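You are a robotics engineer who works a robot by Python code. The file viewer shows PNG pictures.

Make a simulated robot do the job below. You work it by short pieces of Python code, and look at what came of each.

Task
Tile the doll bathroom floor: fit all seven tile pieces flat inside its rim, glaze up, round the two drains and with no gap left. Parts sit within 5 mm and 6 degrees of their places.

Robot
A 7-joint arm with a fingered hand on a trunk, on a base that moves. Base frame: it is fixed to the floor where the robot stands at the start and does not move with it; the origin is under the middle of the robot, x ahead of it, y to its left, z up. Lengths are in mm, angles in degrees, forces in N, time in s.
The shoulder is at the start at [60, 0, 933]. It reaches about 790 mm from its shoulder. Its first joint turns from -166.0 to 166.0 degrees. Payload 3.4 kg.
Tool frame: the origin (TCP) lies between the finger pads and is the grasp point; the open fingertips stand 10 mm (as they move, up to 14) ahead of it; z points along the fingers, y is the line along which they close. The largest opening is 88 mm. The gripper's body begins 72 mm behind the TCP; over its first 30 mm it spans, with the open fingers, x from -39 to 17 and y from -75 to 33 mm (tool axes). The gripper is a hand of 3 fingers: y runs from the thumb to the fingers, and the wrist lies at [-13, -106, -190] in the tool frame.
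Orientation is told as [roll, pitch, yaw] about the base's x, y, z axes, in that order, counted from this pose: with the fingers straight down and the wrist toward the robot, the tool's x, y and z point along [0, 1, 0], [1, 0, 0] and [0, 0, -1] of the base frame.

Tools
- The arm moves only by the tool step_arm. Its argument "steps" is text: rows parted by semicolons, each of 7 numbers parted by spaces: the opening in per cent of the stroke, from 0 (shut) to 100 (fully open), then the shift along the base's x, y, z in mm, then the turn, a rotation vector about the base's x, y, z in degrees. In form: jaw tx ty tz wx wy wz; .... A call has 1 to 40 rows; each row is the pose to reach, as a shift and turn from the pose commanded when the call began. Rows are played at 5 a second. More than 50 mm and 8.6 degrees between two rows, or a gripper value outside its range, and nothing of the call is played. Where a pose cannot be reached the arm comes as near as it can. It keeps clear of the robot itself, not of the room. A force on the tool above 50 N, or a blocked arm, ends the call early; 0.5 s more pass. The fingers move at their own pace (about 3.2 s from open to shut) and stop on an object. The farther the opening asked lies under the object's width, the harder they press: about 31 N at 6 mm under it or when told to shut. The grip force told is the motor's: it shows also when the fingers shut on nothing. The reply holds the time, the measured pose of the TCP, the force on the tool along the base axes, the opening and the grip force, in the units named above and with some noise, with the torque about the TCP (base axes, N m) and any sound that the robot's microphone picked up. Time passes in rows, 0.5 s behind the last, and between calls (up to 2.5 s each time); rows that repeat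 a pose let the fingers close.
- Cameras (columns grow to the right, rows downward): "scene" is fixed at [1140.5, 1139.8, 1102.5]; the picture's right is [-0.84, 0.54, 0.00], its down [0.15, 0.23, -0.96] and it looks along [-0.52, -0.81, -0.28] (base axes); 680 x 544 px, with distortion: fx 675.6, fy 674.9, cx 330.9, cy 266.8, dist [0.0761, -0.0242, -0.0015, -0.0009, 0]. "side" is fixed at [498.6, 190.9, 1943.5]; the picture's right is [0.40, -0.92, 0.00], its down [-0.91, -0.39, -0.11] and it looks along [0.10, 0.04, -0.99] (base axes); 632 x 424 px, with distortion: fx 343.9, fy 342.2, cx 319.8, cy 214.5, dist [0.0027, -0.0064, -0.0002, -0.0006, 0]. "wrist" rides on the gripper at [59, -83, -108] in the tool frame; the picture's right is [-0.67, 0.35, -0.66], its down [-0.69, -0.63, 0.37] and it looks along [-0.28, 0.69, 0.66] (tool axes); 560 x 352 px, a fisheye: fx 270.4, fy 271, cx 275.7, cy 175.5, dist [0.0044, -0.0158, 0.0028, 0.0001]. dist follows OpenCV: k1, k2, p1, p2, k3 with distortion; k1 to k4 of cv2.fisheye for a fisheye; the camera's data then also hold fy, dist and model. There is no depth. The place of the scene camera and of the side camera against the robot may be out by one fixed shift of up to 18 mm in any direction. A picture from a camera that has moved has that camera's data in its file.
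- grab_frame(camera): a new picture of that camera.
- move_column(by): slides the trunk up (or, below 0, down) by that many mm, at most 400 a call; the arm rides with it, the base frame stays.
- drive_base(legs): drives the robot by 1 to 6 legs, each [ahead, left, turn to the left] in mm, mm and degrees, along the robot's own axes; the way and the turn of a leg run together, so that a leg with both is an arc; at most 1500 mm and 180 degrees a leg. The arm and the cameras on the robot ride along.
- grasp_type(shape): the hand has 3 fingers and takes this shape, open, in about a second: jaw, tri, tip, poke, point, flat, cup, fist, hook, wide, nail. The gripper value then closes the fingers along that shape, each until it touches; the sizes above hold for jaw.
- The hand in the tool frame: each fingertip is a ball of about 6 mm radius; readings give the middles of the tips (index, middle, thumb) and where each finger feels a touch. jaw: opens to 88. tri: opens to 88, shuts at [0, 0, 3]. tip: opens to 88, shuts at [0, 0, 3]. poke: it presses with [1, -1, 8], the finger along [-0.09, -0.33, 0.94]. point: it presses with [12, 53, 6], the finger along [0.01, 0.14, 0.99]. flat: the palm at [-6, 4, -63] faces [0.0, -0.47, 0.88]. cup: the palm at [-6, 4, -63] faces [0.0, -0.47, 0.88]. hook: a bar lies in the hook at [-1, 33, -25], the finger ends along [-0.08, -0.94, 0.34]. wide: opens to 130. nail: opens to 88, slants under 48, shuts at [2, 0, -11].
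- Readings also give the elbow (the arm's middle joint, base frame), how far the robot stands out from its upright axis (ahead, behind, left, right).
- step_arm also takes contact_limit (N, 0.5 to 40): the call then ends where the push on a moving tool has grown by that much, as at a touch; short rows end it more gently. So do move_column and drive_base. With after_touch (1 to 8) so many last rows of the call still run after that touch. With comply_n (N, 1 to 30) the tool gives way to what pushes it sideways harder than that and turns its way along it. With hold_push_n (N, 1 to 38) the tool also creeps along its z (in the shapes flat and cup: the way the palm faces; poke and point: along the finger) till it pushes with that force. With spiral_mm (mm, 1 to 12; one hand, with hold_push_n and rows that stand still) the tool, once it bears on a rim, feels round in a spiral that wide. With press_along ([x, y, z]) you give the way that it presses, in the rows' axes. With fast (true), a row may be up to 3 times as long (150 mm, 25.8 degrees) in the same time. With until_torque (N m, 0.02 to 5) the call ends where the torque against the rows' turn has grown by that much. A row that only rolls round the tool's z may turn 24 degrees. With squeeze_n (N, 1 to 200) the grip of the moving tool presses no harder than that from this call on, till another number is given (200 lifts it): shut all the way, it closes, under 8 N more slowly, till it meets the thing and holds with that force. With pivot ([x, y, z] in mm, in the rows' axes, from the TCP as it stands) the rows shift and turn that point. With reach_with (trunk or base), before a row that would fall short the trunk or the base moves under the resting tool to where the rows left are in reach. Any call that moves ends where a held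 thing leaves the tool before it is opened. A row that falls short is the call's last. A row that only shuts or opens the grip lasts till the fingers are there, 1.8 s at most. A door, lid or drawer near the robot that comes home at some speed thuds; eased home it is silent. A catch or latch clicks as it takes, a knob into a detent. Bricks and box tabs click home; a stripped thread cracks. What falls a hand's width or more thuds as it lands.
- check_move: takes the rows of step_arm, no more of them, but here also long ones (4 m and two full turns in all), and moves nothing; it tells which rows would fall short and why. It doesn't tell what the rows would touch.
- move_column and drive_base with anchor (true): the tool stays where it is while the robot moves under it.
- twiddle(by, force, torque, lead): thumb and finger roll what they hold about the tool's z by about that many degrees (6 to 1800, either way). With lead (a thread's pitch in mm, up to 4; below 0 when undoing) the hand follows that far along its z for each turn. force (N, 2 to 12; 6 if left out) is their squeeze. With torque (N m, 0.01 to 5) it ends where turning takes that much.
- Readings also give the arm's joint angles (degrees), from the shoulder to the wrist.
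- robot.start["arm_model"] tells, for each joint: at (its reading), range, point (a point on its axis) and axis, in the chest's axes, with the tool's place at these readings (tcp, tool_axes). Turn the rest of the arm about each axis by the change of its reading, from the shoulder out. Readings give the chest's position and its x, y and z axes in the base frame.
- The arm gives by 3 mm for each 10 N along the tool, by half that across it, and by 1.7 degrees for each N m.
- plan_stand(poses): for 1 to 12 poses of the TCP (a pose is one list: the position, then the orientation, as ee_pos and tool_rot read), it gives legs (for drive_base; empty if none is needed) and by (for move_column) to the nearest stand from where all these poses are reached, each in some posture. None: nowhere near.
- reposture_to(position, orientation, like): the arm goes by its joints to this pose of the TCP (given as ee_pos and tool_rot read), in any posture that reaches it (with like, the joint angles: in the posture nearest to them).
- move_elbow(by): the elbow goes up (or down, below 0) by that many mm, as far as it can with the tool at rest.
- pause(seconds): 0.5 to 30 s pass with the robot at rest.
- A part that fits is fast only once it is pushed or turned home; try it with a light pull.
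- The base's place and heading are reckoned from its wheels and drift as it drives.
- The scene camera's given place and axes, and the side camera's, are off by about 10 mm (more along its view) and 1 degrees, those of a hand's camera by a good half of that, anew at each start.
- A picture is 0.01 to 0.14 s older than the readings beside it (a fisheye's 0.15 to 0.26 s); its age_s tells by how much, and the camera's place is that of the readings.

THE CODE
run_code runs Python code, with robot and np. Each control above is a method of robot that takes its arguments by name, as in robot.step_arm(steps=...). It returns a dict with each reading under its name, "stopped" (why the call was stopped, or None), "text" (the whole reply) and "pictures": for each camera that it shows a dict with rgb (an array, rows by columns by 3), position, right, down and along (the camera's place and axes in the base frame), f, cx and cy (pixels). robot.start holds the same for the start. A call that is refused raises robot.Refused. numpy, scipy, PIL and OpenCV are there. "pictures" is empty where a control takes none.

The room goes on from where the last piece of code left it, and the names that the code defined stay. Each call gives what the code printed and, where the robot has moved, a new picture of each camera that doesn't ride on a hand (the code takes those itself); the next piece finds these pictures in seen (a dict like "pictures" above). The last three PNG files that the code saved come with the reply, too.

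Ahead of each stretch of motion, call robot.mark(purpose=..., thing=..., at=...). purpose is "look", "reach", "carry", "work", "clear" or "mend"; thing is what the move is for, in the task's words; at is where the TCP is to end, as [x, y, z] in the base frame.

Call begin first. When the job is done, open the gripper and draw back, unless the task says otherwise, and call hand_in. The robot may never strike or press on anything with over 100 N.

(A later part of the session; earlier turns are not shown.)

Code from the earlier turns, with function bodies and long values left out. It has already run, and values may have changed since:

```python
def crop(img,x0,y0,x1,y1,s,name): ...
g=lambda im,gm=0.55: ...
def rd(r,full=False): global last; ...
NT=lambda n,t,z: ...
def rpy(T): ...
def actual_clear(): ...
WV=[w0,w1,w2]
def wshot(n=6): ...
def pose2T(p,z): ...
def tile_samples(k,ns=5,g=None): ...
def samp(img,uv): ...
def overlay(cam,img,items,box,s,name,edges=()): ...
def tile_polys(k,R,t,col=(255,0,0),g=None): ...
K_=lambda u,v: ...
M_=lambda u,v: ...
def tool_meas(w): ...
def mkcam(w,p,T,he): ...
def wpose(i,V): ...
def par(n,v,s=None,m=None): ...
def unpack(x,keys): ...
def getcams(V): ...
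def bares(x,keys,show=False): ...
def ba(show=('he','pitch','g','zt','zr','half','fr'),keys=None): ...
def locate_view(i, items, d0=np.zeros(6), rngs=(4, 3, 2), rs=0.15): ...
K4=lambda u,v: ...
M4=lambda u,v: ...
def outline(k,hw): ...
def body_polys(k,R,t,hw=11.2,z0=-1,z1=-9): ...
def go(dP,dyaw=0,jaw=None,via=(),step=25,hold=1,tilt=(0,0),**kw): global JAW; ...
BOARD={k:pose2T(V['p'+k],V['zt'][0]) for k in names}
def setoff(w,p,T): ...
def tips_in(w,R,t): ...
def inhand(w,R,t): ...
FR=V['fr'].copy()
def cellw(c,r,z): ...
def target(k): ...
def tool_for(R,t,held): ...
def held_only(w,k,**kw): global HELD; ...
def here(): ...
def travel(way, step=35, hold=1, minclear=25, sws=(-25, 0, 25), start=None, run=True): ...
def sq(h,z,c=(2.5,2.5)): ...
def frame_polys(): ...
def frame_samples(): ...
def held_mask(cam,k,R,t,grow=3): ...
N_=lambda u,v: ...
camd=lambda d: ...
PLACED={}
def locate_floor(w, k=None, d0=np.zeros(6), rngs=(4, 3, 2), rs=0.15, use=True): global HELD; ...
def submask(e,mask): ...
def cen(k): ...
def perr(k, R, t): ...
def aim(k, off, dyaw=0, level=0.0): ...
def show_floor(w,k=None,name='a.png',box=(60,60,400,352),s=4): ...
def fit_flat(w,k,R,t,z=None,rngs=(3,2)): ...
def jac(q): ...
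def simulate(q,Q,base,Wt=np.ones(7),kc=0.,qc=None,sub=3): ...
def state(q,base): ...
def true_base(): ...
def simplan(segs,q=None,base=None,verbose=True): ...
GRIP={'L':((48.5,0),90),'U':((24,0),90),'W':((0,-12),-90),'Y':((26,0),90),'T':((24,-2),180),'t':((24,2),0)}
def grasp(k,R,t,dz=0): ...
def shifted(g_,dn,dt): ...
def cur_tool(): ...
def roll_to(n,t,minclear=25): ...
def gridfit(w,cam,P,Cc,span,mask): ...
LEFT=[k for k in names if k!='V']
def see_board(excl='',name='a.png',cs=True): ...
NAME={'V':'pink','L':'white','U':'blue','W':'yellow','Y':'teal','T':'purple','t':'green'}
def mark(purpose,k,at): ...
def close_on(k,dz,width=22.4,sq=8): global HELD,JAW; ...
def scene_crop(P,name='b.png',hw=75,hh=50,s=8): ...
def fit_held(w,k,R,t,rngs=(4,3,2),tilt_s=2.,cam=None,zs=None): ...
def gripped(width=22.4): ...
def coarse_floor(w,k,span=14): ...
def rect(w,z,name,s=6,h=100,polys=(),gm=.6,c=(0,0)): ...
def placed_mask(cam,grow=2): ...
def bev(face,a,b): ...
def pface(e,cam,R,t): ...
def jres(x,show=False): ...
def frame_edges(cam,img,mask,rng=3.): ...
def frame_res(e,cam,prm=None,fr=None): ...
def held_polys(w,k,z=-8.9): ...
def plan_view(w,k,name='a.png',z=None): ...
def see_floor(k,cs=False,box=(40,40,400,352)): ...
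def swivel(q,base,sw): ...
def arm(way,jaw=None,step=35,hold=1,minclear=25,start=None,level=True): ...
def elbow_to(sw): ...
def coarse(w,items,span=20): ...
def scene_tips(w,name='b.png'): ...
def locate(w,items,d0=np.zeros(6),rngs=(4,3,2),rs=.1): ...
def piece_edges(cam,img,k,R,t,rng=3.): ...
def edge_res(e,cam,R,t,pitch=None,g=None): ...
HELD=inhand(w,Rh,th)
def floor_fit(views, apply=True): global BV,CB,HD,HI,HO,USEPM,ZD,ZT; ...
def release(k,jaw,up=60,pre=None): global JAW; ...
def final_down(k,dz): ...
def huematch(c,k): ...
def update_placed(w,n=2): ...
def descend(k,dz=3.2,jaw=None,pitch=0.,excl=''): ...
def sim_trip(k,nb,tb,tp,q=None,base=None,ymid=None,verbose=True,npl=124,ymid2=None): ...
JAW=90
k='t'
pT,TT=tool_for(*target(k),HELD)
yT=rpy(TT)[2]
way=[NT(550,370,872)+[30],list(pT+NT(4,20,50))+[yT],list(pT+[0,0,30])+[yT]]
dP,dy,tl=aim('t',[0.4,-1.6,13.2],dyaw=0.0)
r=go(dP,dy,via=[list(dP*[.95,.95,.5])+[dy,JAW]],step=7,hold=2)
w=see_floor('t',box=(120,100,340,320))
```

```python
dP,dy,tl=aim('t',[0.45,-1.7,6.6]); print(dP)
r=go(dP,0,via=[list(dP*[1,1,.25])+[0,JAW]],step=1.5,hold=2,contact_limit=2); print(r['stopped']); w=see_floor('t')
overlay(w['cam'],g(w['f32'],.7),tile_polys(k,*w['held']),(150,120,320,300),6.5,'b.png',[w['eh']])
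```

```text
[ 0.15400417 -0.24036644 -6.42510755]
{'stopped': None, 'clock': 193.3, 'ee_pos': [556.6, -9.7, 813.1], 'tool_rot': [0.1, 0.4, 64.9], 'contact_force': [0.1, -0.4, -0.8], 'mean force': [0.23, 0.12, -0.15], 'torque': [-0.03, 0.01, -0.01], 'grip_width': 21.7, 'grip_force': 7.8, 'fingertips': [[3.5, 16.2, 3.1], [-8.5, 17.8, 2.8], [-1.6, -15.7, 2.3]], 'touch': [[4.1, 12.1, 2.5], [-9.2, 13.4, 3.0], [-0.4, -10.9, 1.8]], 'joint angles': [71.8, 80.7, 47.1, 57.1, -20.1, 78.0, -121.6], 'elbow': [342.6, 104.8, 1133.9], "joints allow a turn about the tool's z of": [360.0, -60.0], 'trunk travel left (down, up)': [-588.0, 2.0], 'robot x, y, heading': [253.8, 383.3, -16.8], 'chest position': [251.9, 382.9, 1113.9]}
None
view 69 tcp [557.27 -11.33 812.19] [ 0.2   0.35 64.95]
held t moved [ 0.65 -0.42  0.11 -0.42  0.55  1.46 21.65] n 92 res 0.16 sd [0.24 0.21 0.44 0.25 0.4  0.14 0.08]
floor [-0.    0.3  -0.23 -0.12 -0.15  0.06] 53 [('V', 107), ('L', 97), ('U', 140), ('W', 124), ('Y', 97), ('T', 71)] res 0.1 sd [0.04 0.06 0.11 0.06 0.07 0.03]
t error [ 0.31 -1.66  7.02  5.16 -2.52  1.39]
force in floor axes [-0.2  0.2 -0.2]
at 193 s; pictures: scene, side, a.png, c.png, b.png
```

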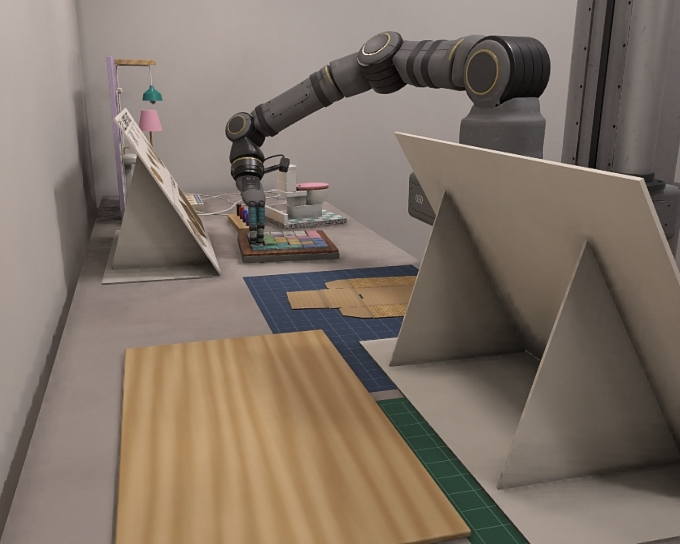

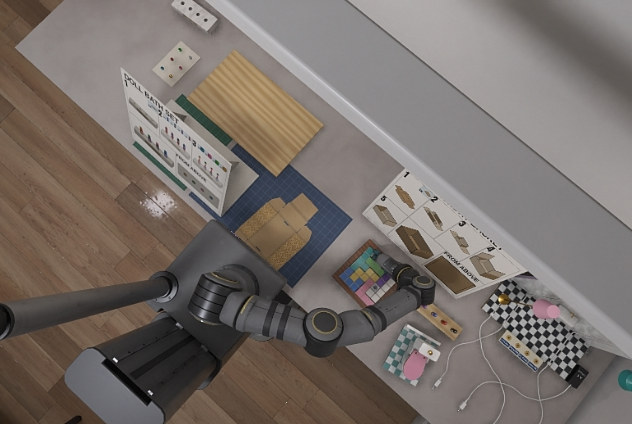

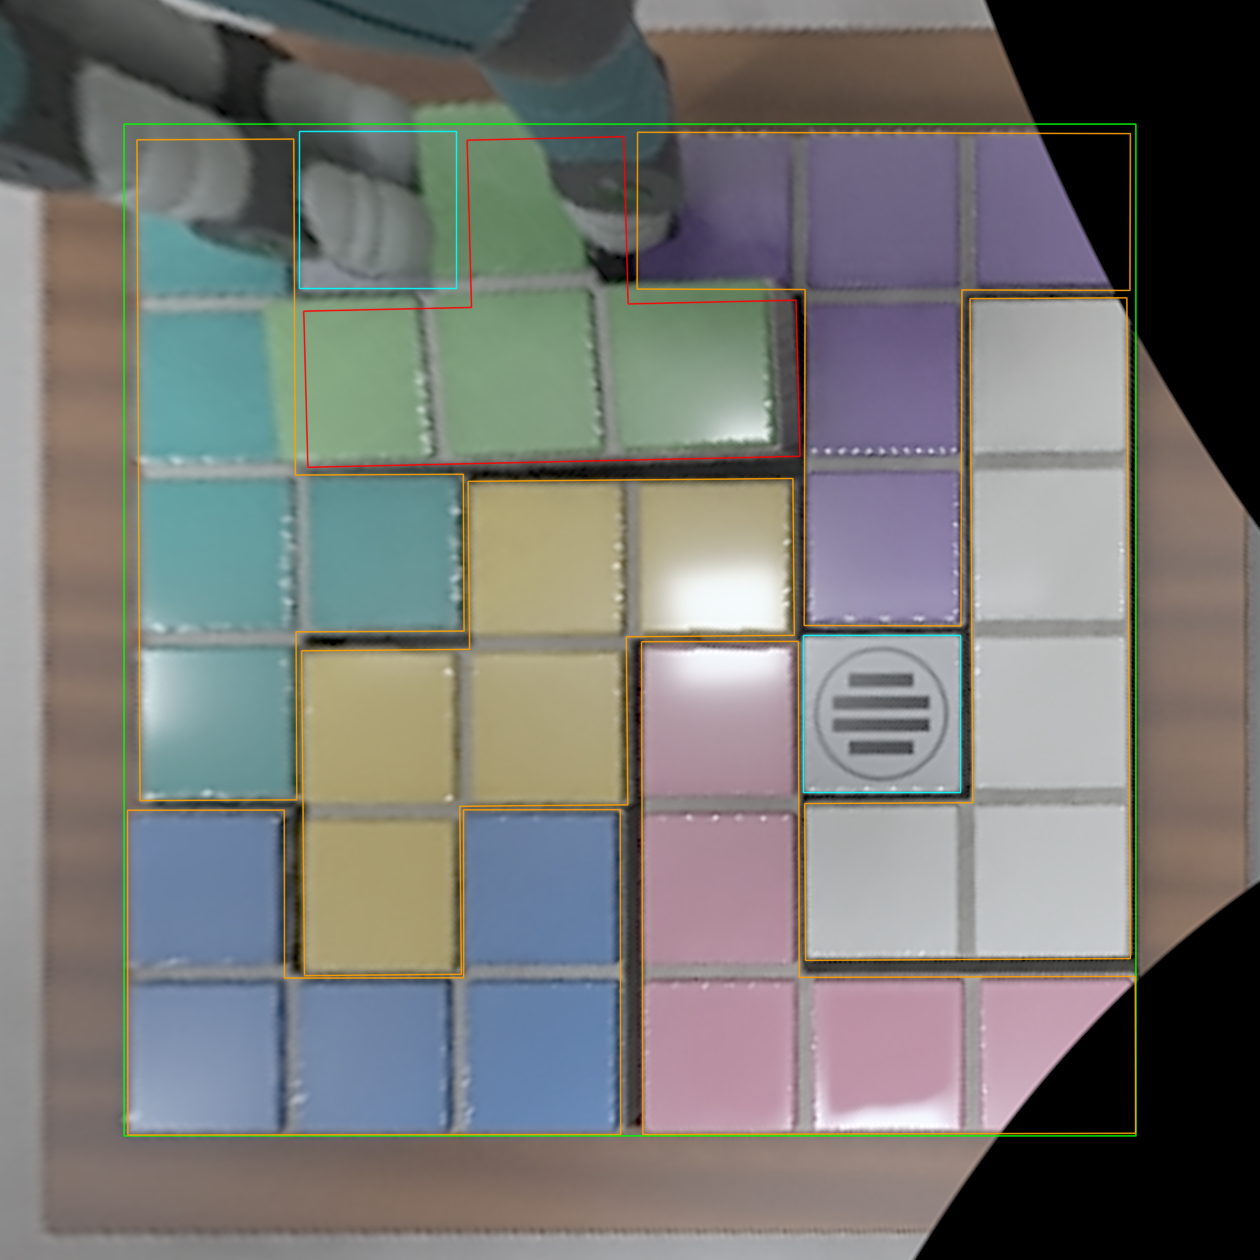

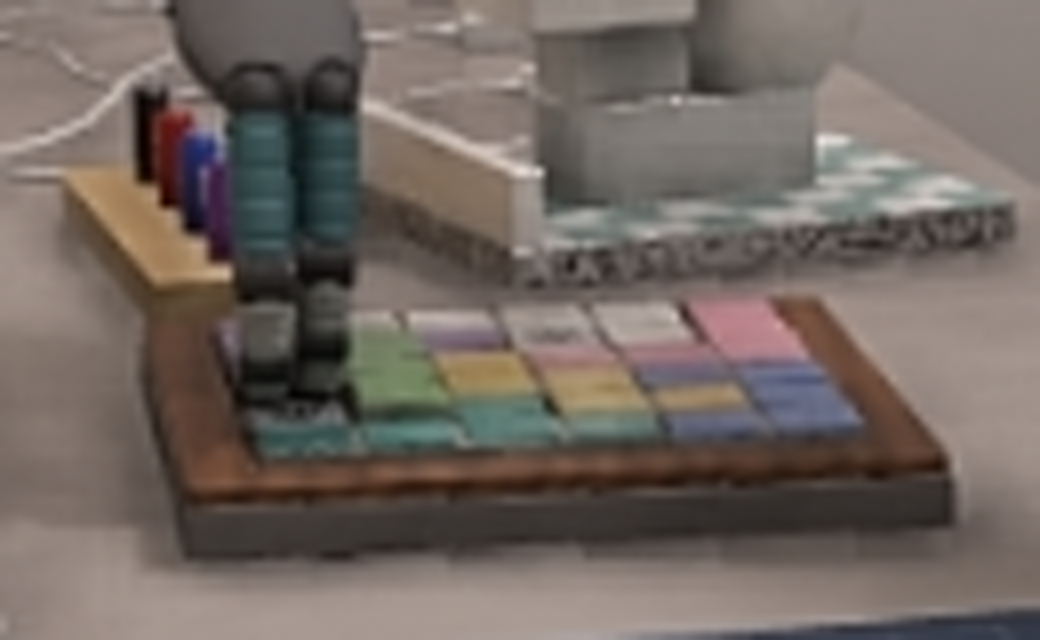

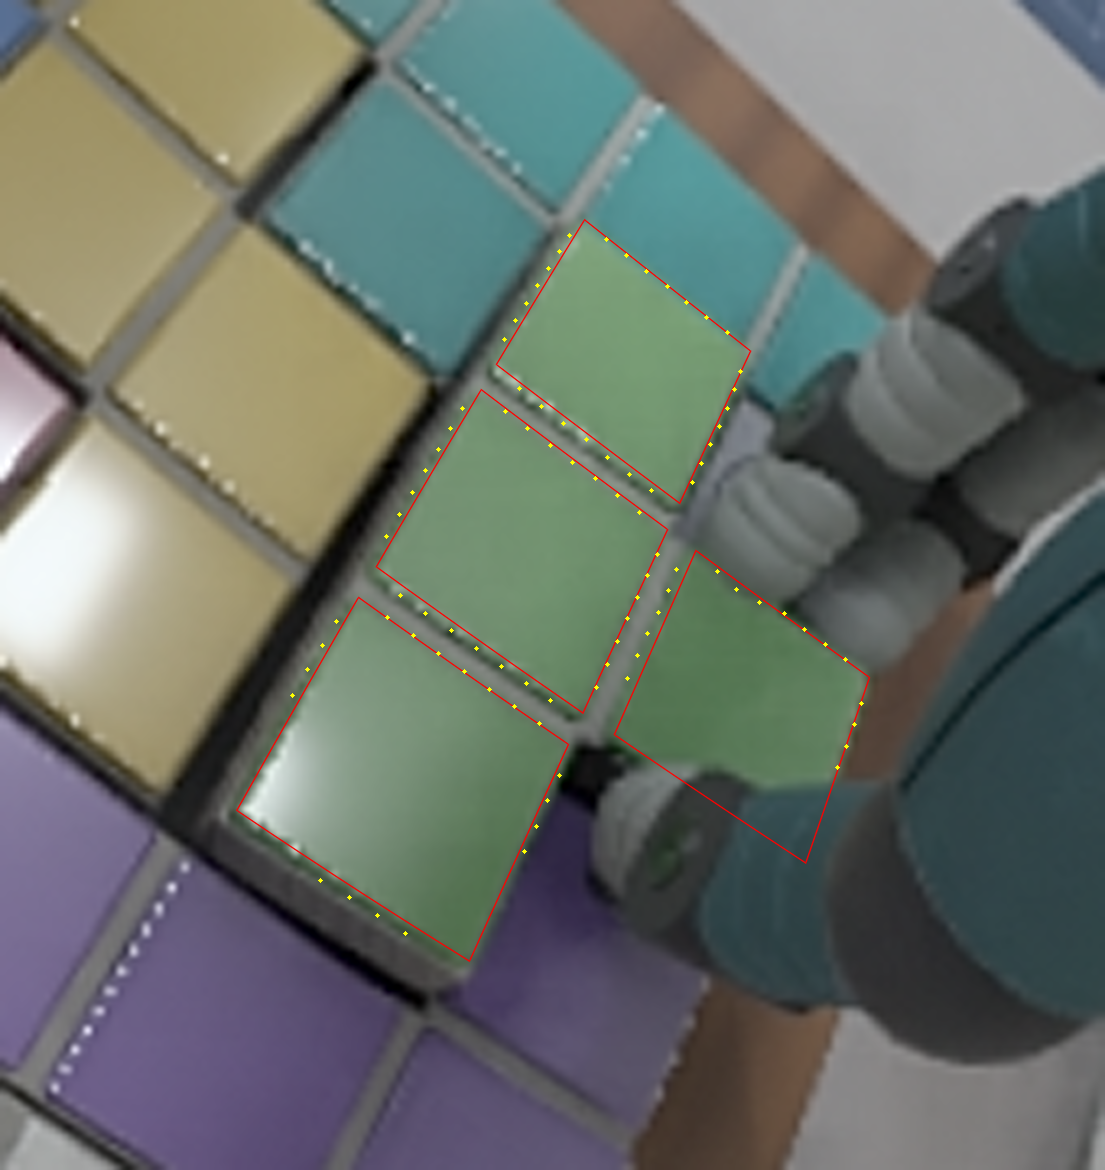

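```python
p,_=cur_tool(); mark('clear',k,p+[0,0,70])
r=rd(robot.step_arm(steps='36 0 0 0 0 0 0; 36 0 0 0.2 0 0 0')); JAW=36
w=wshot(); locate_floor(w); R,t=fit_held(w,k,*target(k),tilt_s=4); print(k,'free fit',perr(k,R,t)); fit_flat(w,k,R,t)
plan_view(w,None); crop(g(w['f32'],.7),40,40,400,352,3.7,'b.png'); scene_crop(np.r_[FR[:2],815],'c.png',65,40,8)
```

```text
{'stopped': None, 'clock': 194.7, 'ee_pos': [556.6, -9.7, 813.2], 'tool_rot': [0.1, 0.4, 64.9], 'contact_force': [0.3, 0.3, -0.4], 'torque': [-0.01, 0.01, 0.01], 'grip_width': 31.3, 'grip_force': 0.0, 'fingertips': [[4.3, 21.0, 2.7], [-7.9, 21.6, 2.8], [-0.1, -21.1, 2.5]], 'joint angles': [71.8, 80.6, 47.1, 57.1, -20.1, 78.0, -121.6], 'elbow': [342.6, 104.8, 1133.9], "joints allow a turn about the tool's z of": [360.0, -60.0], 'trunk travel left (down, up)': [-588.0, 2.0], 'robot x, y, heading': [253.8, 383.3, -16.8], 'chest position': [251.9, 383.0, 1113.9]}
view 70 tcp [557.27 -11.41 812.3 ] [ 0.21  0.34 64.95]
floor [-0.07 -0.07 -0.2  -0.14 -0.14 -0.02] 61 [('V', 107), ('L', 99), ('U', 140), ('W', 129), ('Y', 119), ('T', 88)] res 0.1 sd [0.04 0.05 0.1  0.05 0.06 0.03]
held t moved [ 0.15  0.06 -0.21 -0.53 -0.22 -0.41 21.7 ] n 106 res 0.12 sd [0.22 0.17 0.4  0.24 0.33 0.11 0.07]
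t free fit [-0.11  0.11 -0.21  0.41 -0.4  -0.41]
t flat: moved [-0.11 -0.1   0.12] n 97 res 0.17 error [ 0.02  0.05  0.    0.    0.   -0.29]
at 195 s; pictures: scene, side, a.png, b.png, c.png
```

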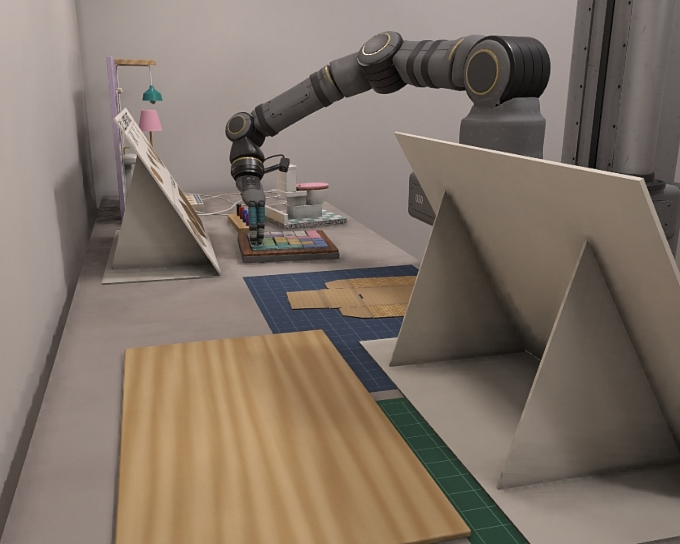

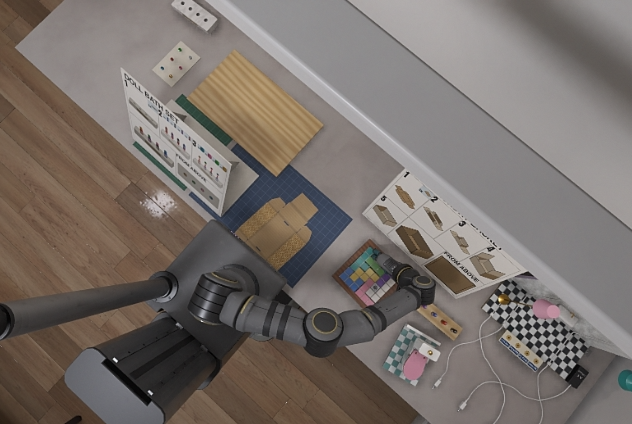

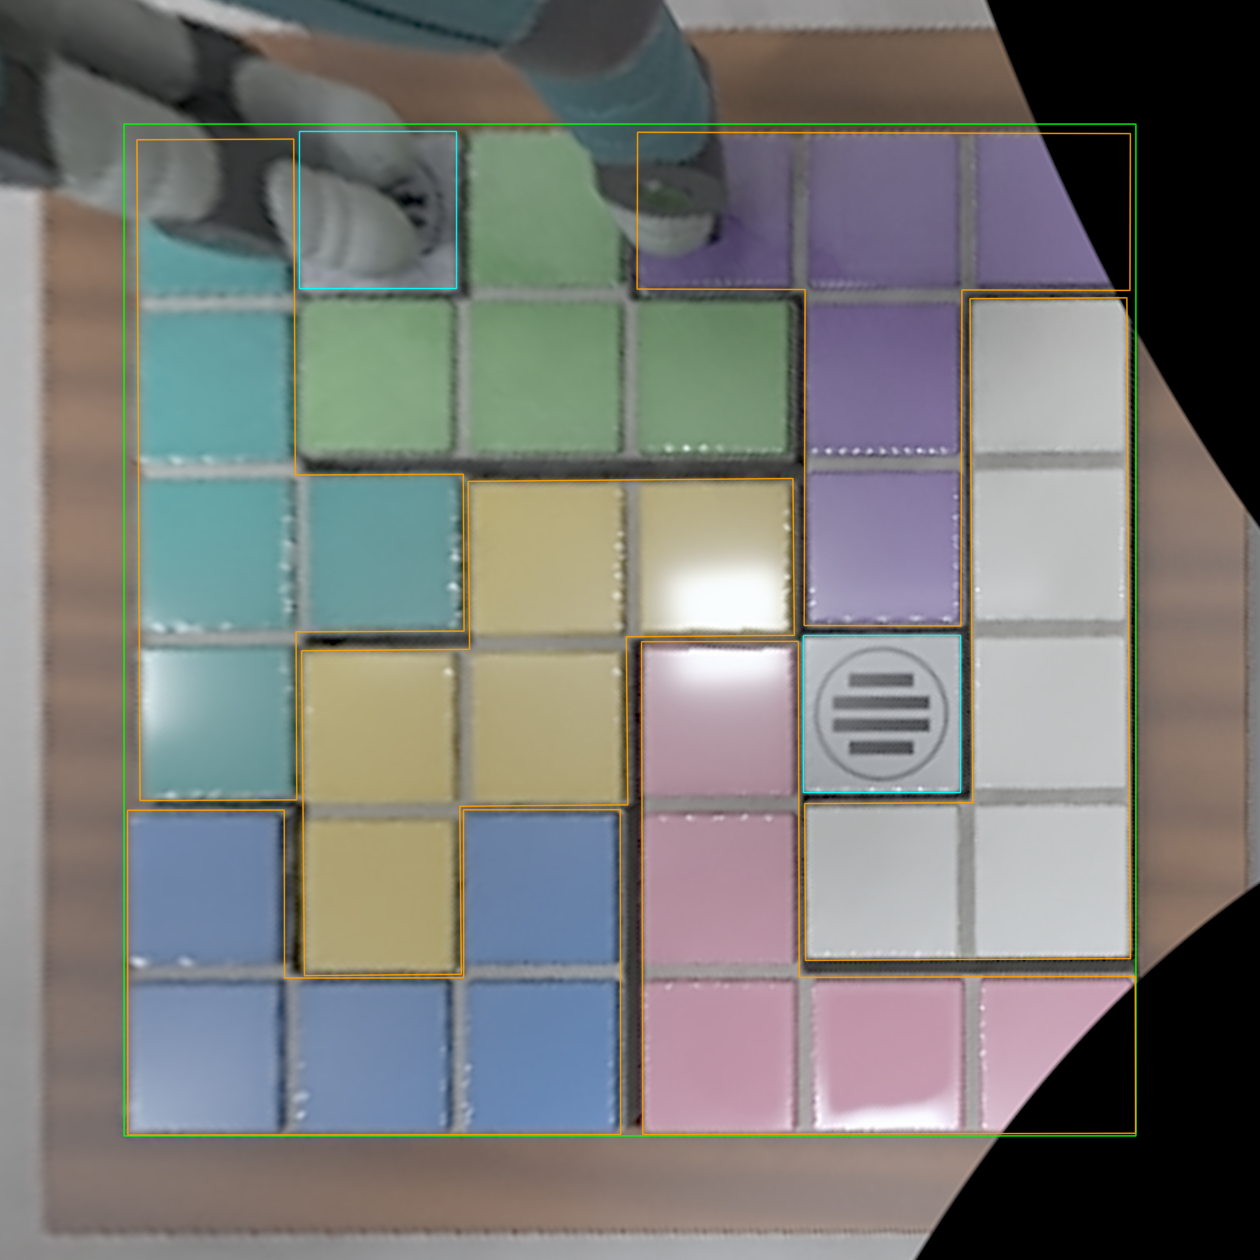

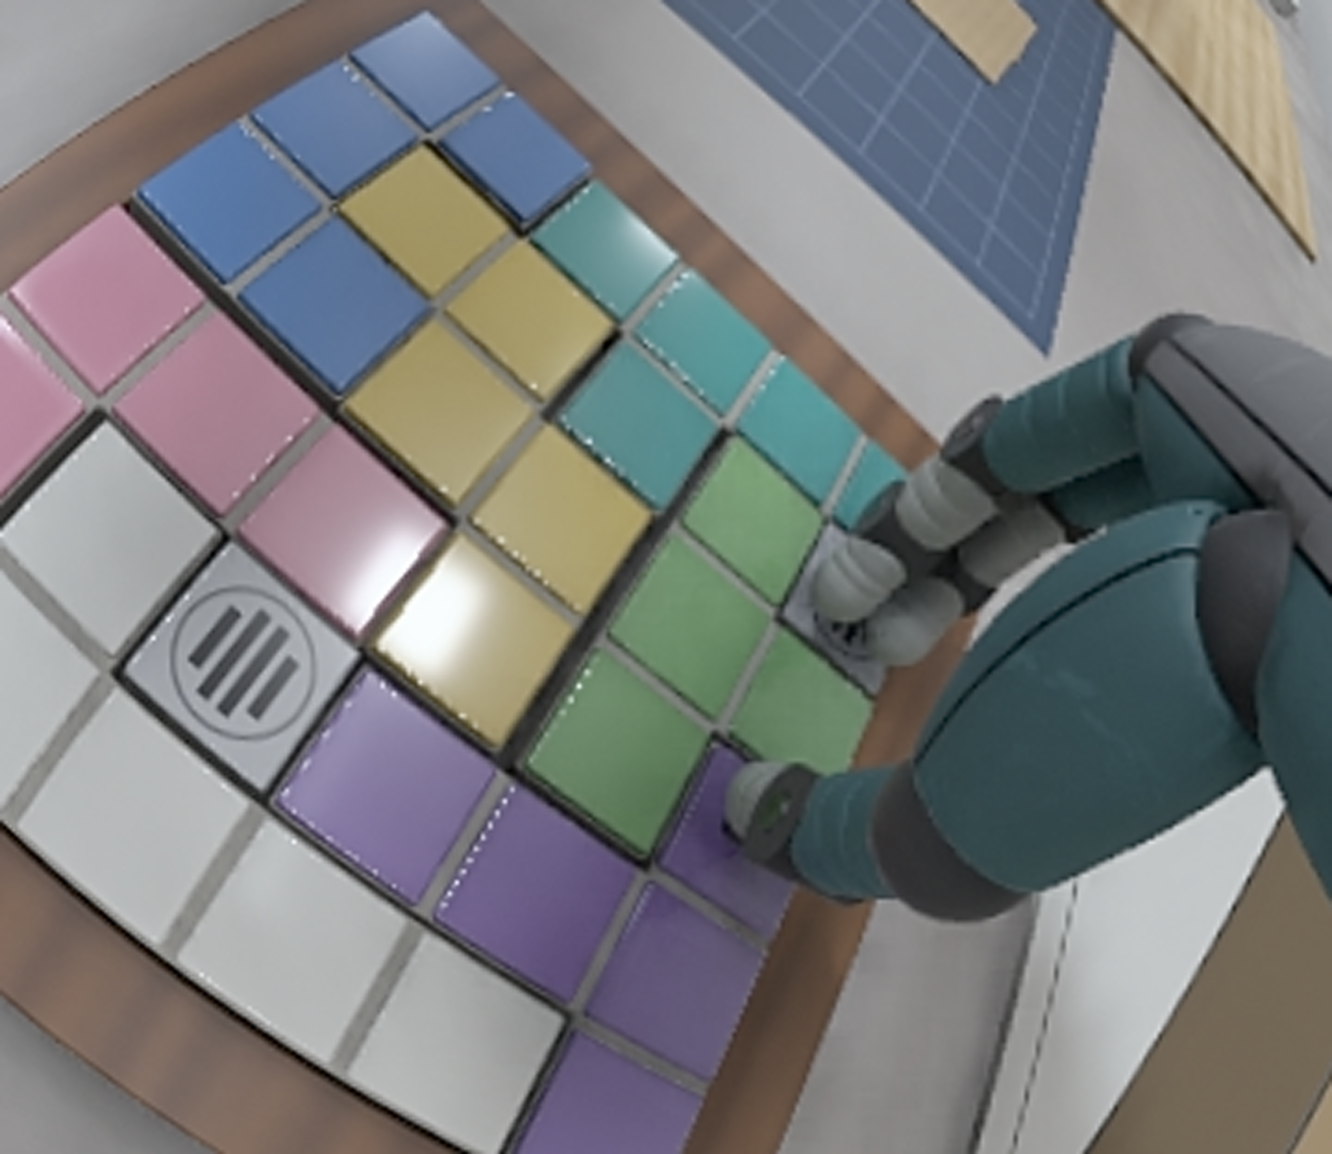

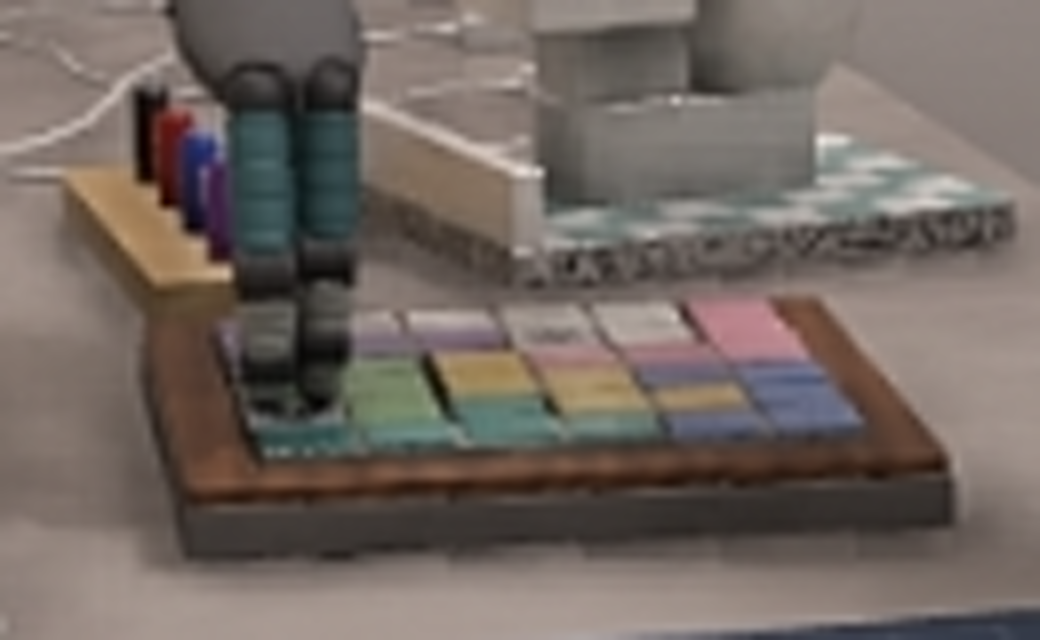

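```python
PLACED['t']=fit_flat(w,'t',R,t)
p,y=cur_tool(); end=p+NT(-25,15,125); mark('clear',k,end)
arm([list(p+[0,0,25])+[y,40],list(end)+[y,100]],jaw=100,step=20,hold=3,level=False)
w=wshot(); locate_floor(w,None,d0=coarse_floor(w,None))
for kk in PLACED:
    R,t=fit_held(w,kk,*PLACED[kk],tilt_s=4); print('   ',NAME[kk],'free fit',perr(kk,R,t)); fit_flat(w,kk,*PLACED[kk])
print('close view')
for kk in PLACED:
    R,t=fit_held(WV[70],kk,*PLACED[kk],tilt_s=4); print('   ',NAME[kk],'free fit',perr(kk,R,t))
plan_view(w,None); crop(g(w['f32'],.7),0,100,300,352,4,'b.png'); scene_crop(np.r_[FR[:2],815],'c.png',65,40,8)
```

```text
t flat: moved [-0.11 -0.1   0.12] n 97 res 0.17 error [ 0.02  0.05  0.    0.    0.   -0.29]
  arm clear (86, 'easel2', 27) sw 45 D 494 maxD 532 lim 33 dq 5 q [83.0, 61.0, 54.0, 76.0, -14.0, 82.0, -116.0]
{'stopped': None, 'clock': 197.2, 'ee_pos': [537.5, 10.6, 937.9], 'tool_rot': [0.2, 0.1, 65.4], 'contact_force': [0.0, -0.3, 1.0], 'mean force': [-0.06, 0.21, 0.1], 'torque': [0.0, 0.02, -0.01], 'grip_width': 81.4, 'grip_force': 0.0, 'fingertips': [[5.5, 49.4, 2.0], [-9.6, 48.8, 4.0], [0.4, -49.3, 0.5]], 'joint angles': [82.4, 62.0, 55.1, 74.5, -15.5, 82.7, -115.5], 'elbow': [297.8, 126.4, 1218.7], "joints allow a turn about the tool's z of": [110.0, -80.0], 'trunk travel left (down, up)': [-588.0, 2.0], 'robot x, y, heading': [253.8, 383.3, -16.8], 'chest position': [251.5, 383.5, 1114.6]}
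view 71 tcp [536.7    9.4  937.41] [ 0.27  0.14 65.42]
coarse [0.023 2.    0.   ] 216
floor [ 0.64  1.04  0.01 -0.07 -0.11 -0.06] 63 [('V', 140), ('L', 100), ('U', 140), ('W', 99), ('Y', 140), ('T', 126), ('t', 112)] res 0.1 sd [0.3  0.27 0.16 0.11 0.12 0.04]
held V moved [ 0.17 -0.09  0.25  3.43  1.26 -0.1  21.32] n 140 res 0.16 sd [0.07 0.08 0.41 1.16 0.86 0.11 0.07]
    pink free fit [ 0.99 -0.63  0.25 -2.49  2.67  0.05]
V flat: moved [ 0.15  0.05 -0.14] n 140 res 0.23 error [ 0.87 -0.7   0.    0.    0.    0.02]
held L moved [-0.08 -0.03  0.72 -0.26  1.33 -0.14 21.52] n 100 res 0.17 sd [0.06 0.07 0.55 1.7  1.19 0.11 0.08]
    white free fit [ 0.13  0.1   0.72 -1.13 -0.76  0.16]
L flat: moved [-0.08 -0.01 -0.18] n 100 res 0.25 error [0.12 0.09 0.   0.   0.   0.12]
held U moved [-0.21 -1.32  3.84 -0.99  1.33  0.4  21.29] n 140 res 0.15 sd [0.07 0.3  0.86 0.59 0.63 0.12 0.1 ]
    blue free fit [ 0.74 -0.6   3.84 -0.84 -1.43  0.47]
U flat: moved [-0.02  0.04  0.26] n 140 res 0.34 error [-0.58 -0.95  0.    0.    0.    0.33]
held W moved [-0.86 -0.86  4.52  6.03 -3.91  0.32 21.25] n 100 res 0.17 sd [0.17 0.14 0.71 1.48 1.65 0.23 0.12]
    yellow free fit [ 1.48 -2.37  4.52  1.28  7.07  0.83]
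W flat: moved [-0.18 -0.03  0.33] n 99 res 0.31 error [ 0.44 -2.07  0.    0.    0.    0.84]
held Y moved [-0.48 -0.41  1.51  3.76 -1.03  0.37 21.11] n 140 res 0.13 sd [0.27 0.3  0.88 0.75 0.78 0.27 0.09]
    teal free fit [ 1.56 -1.38  1.51 -0.5   3.87  0.64]
Y flat: moved [0.1  0.22 0.16] n 140 res 0.38 error [ 0.76 -1.1   0.    0.    0.    0.43]
held T moved [-1.37  0.25  5.15  1.29  3.11  0.15 21.46] n 126 res 0.21 sd [0.29 0.07 1.   0.72 0.8  0.16 0.09]
    purple free fit [ 0.52 -1.56  5.15 -3.37 -0.03 -0.01]
T flat: moved [0.1  0.18 0.3 ] n 126 res 0.27 error [ 0.   -0.17  0.    0.    0.    0.14]
held t moved [-2.26 -1.25  6.58 -1.8   3.15 -0.59 21.34] n 112 res 0.27 sd [0.47 0.19 1.34 0.74 1.06 0.27 0.12]
    green free fit [ 2.05 -1.55  6.58 -2.2  -2.89 -0.88]
t flat: moved [ 0.07 -0.42  0.08] n 112 res 0.28 error [ 0.38  0.28  0.    0.    0.   -0.21]
close view
held V moved [ 0.01  0.16 -0.21  0.09 -0.32 -0.07 21.94] n 107 res 0.08 sd [0.05 0.08 0.19 0.31 0.31 0.12 0.05]
    pink free fit [ 0.83 -0.87 -0.21  0.26  0.2   0.08]
held L moved [-0.01  0.08 -0.25  0.1  -0.26 -0.11 21.39] n 99 res 0.16 sd [0.04 0.04 0.12 0.41 0.34 0.06 0.04]
    white free fit [ 0.    0.12 -0.25  0.19  0.19  0.2 ]
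held U moved [ 0.06 -0.83  0.87 -0.66  0.22  0.42 21.75] n 140 res 0.18 sd [0.04 0.27 0.31 0.21 0.19 0.1  0.07]
    blue free fit [ 0.18 -0.54  0.87  0.05 -0.7   0.49]
held W moved [-0.17 -0.19  0.46 -0.12 -0.43 -0.41 21.98] n 129 res 0.15 sd [0.1  0.17 0.31 0.28 0.3  0.15 0.06]
    yellow free fit [ 0.59 -2.    0.46  0.44  0.06  0.09]
held Y moved [ 0.17  0.34 -0.53  1.32 -0.59  0.58 21.57] n 123 res 0.19 sd [0.11 0.18 0.21 0.27 0.22 0.17 0.07]
    teal free fit [ 0.62 -1.08 -0.53  0.04  1.44  0.85]
held T moved [ 0.08  0.03 -0.2  -0.5   0.12  0.19 21.88] n 88 res 0.1 sd [0.08 0.04 0.22 0.47 0.37 0.11 0.06]
    purple free fit [ 0.16 -0.13 -0.2   0.09 -0.51  0.03]
held t moved [ 0.11  0.1  -0.22 -0.53 -0.22 -0.12 21.71] n 106 res 0.13 sd [0.22 0.17 0.4  0.24 0.33 0.11 0.07]
    green free fit [-0.11  0.11 -0.22  0.41 -0.4  -0.41]
at 205 s; pictures: scene, side, a.png, b.png, c.png
```

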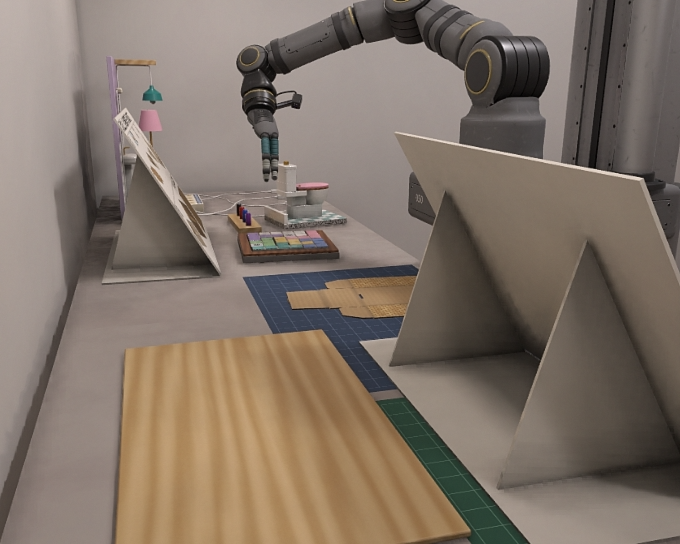

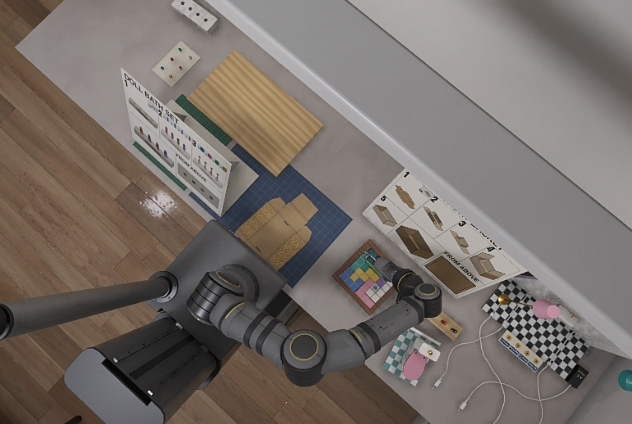

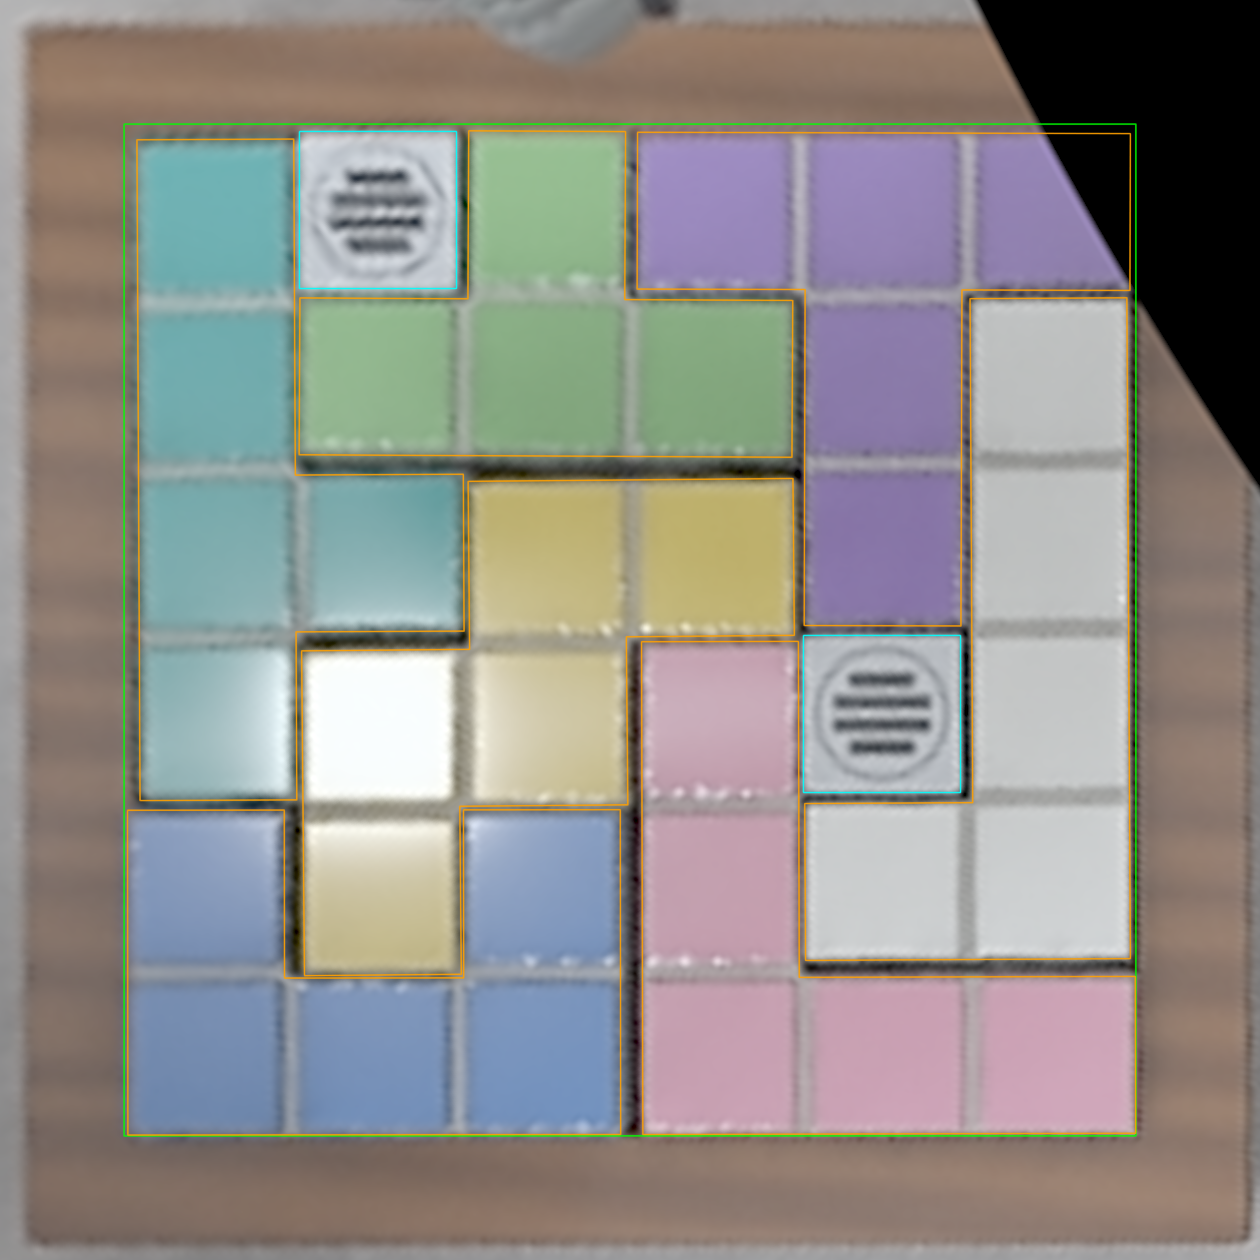

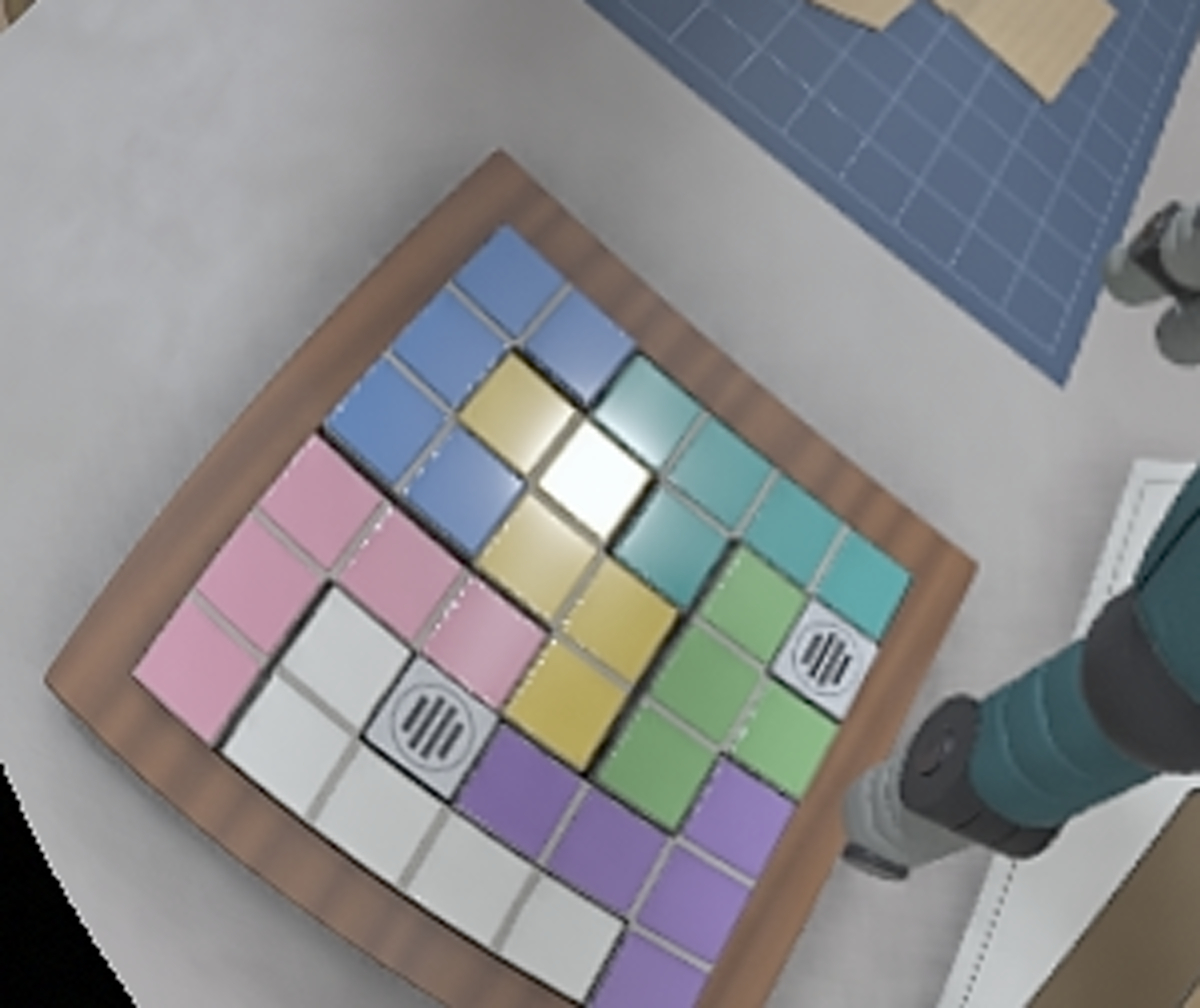

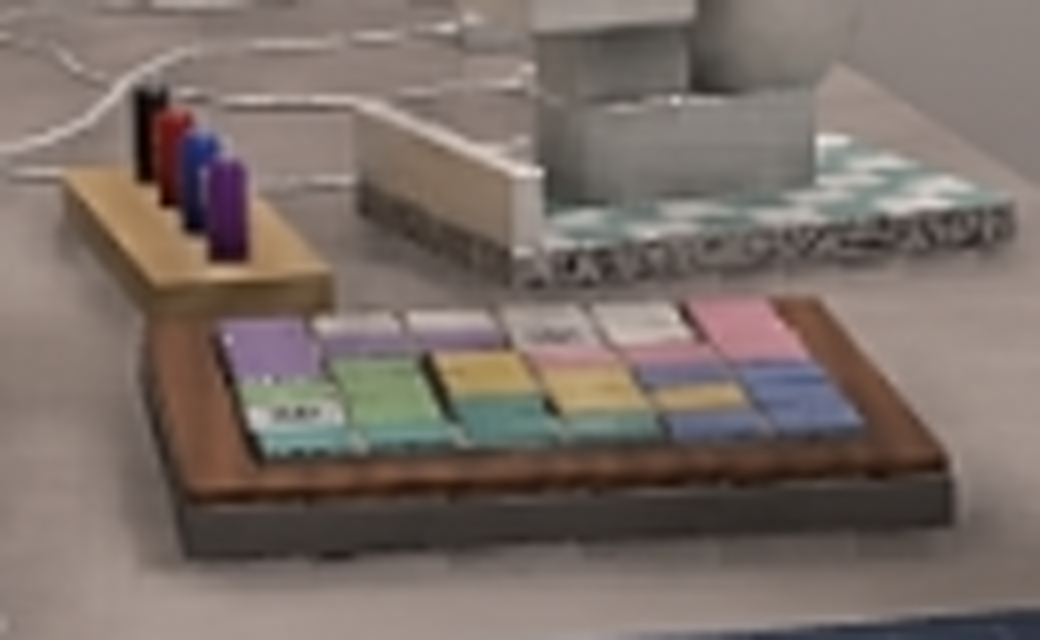

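```python
from PIL import Image
for cam,nm in (('side','a.png'),('scene','b.png')):
    now=robot.grab_frame(camera=cam)['pictures'][cam]['rgb']; st=robot.start['pictures'][cam]['rgb']
    im=np.vstack([st,now]) if cam=='side' else np.hstack([st,now])
    Image.fromarray(im).resize((int(im.shape[1]*(1.7 if cam=='side' else 1.1)),int(im.shape[0]*(1.7 if cam=='side' else 1.1))),Image.LANCZOS).save(nm)
```

```text
at 209 s; pictures: a.png, b.png
```

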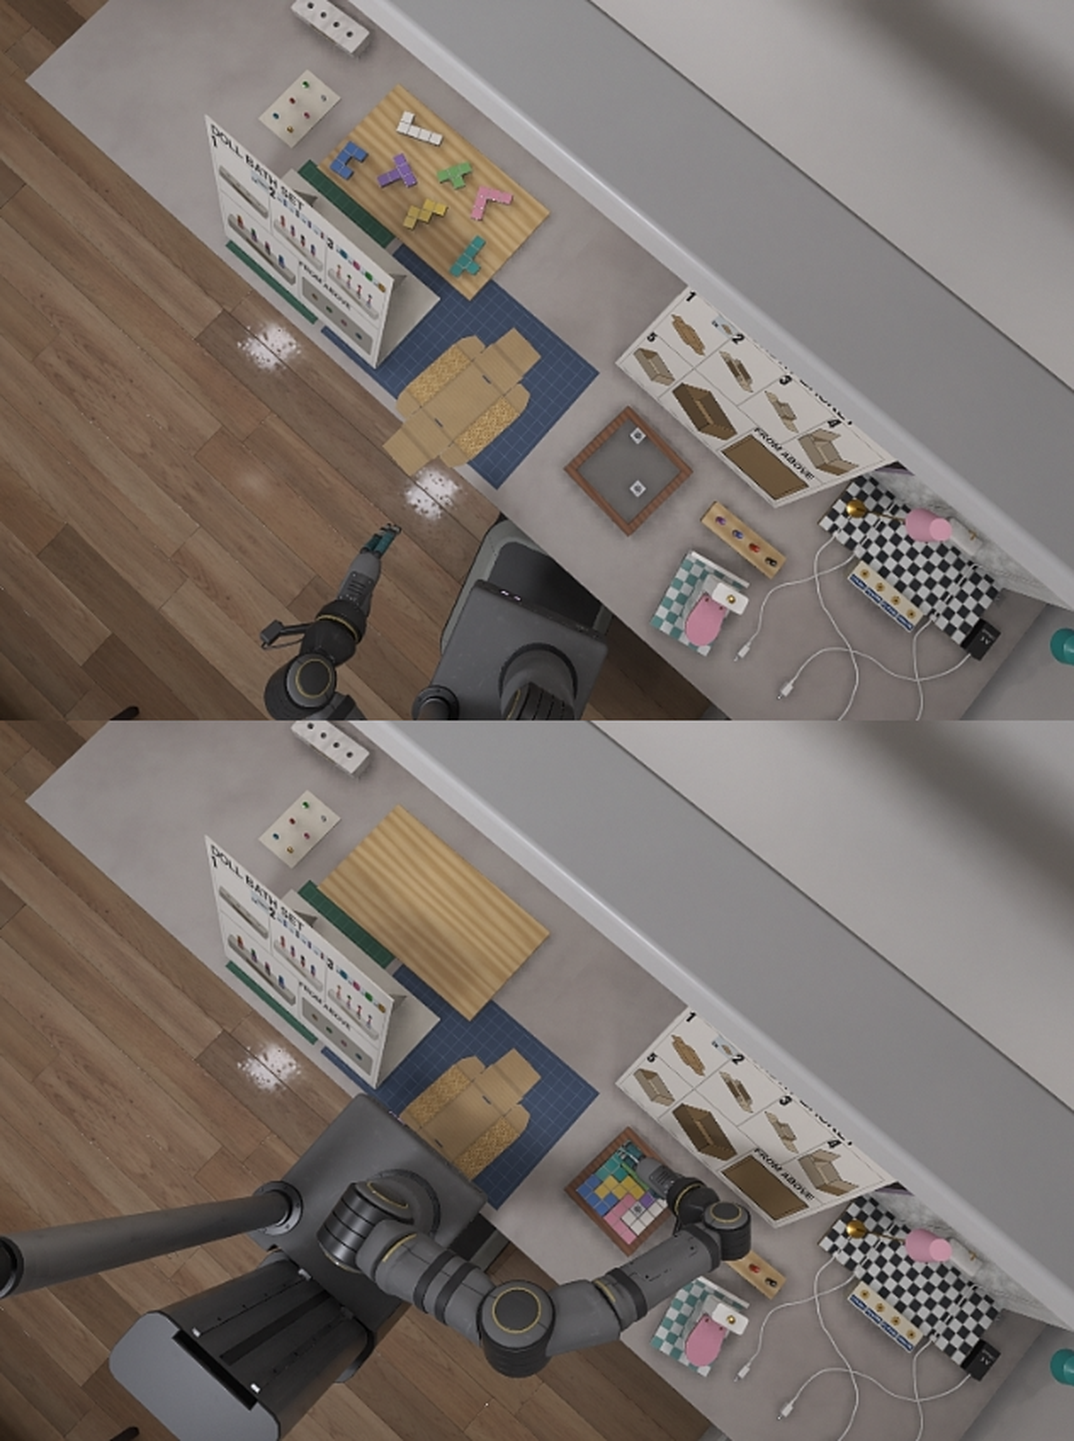

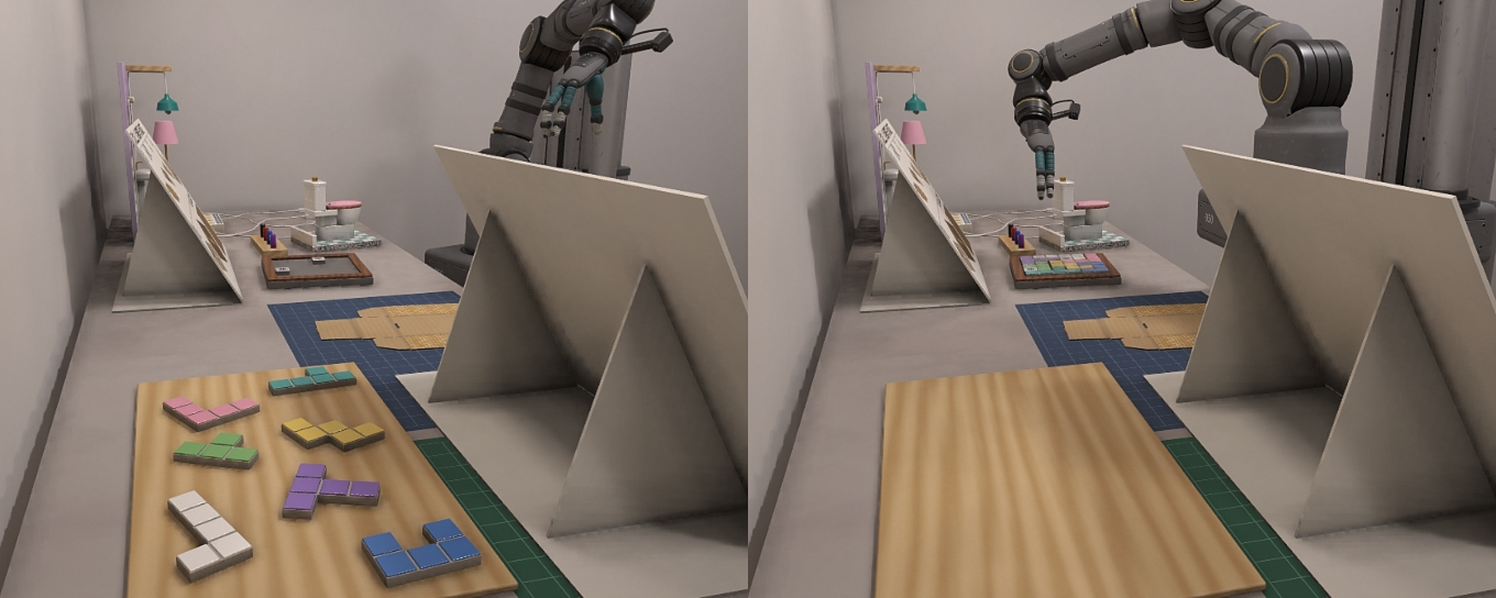

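Request:
hand_in()

```text
Handed in.
```

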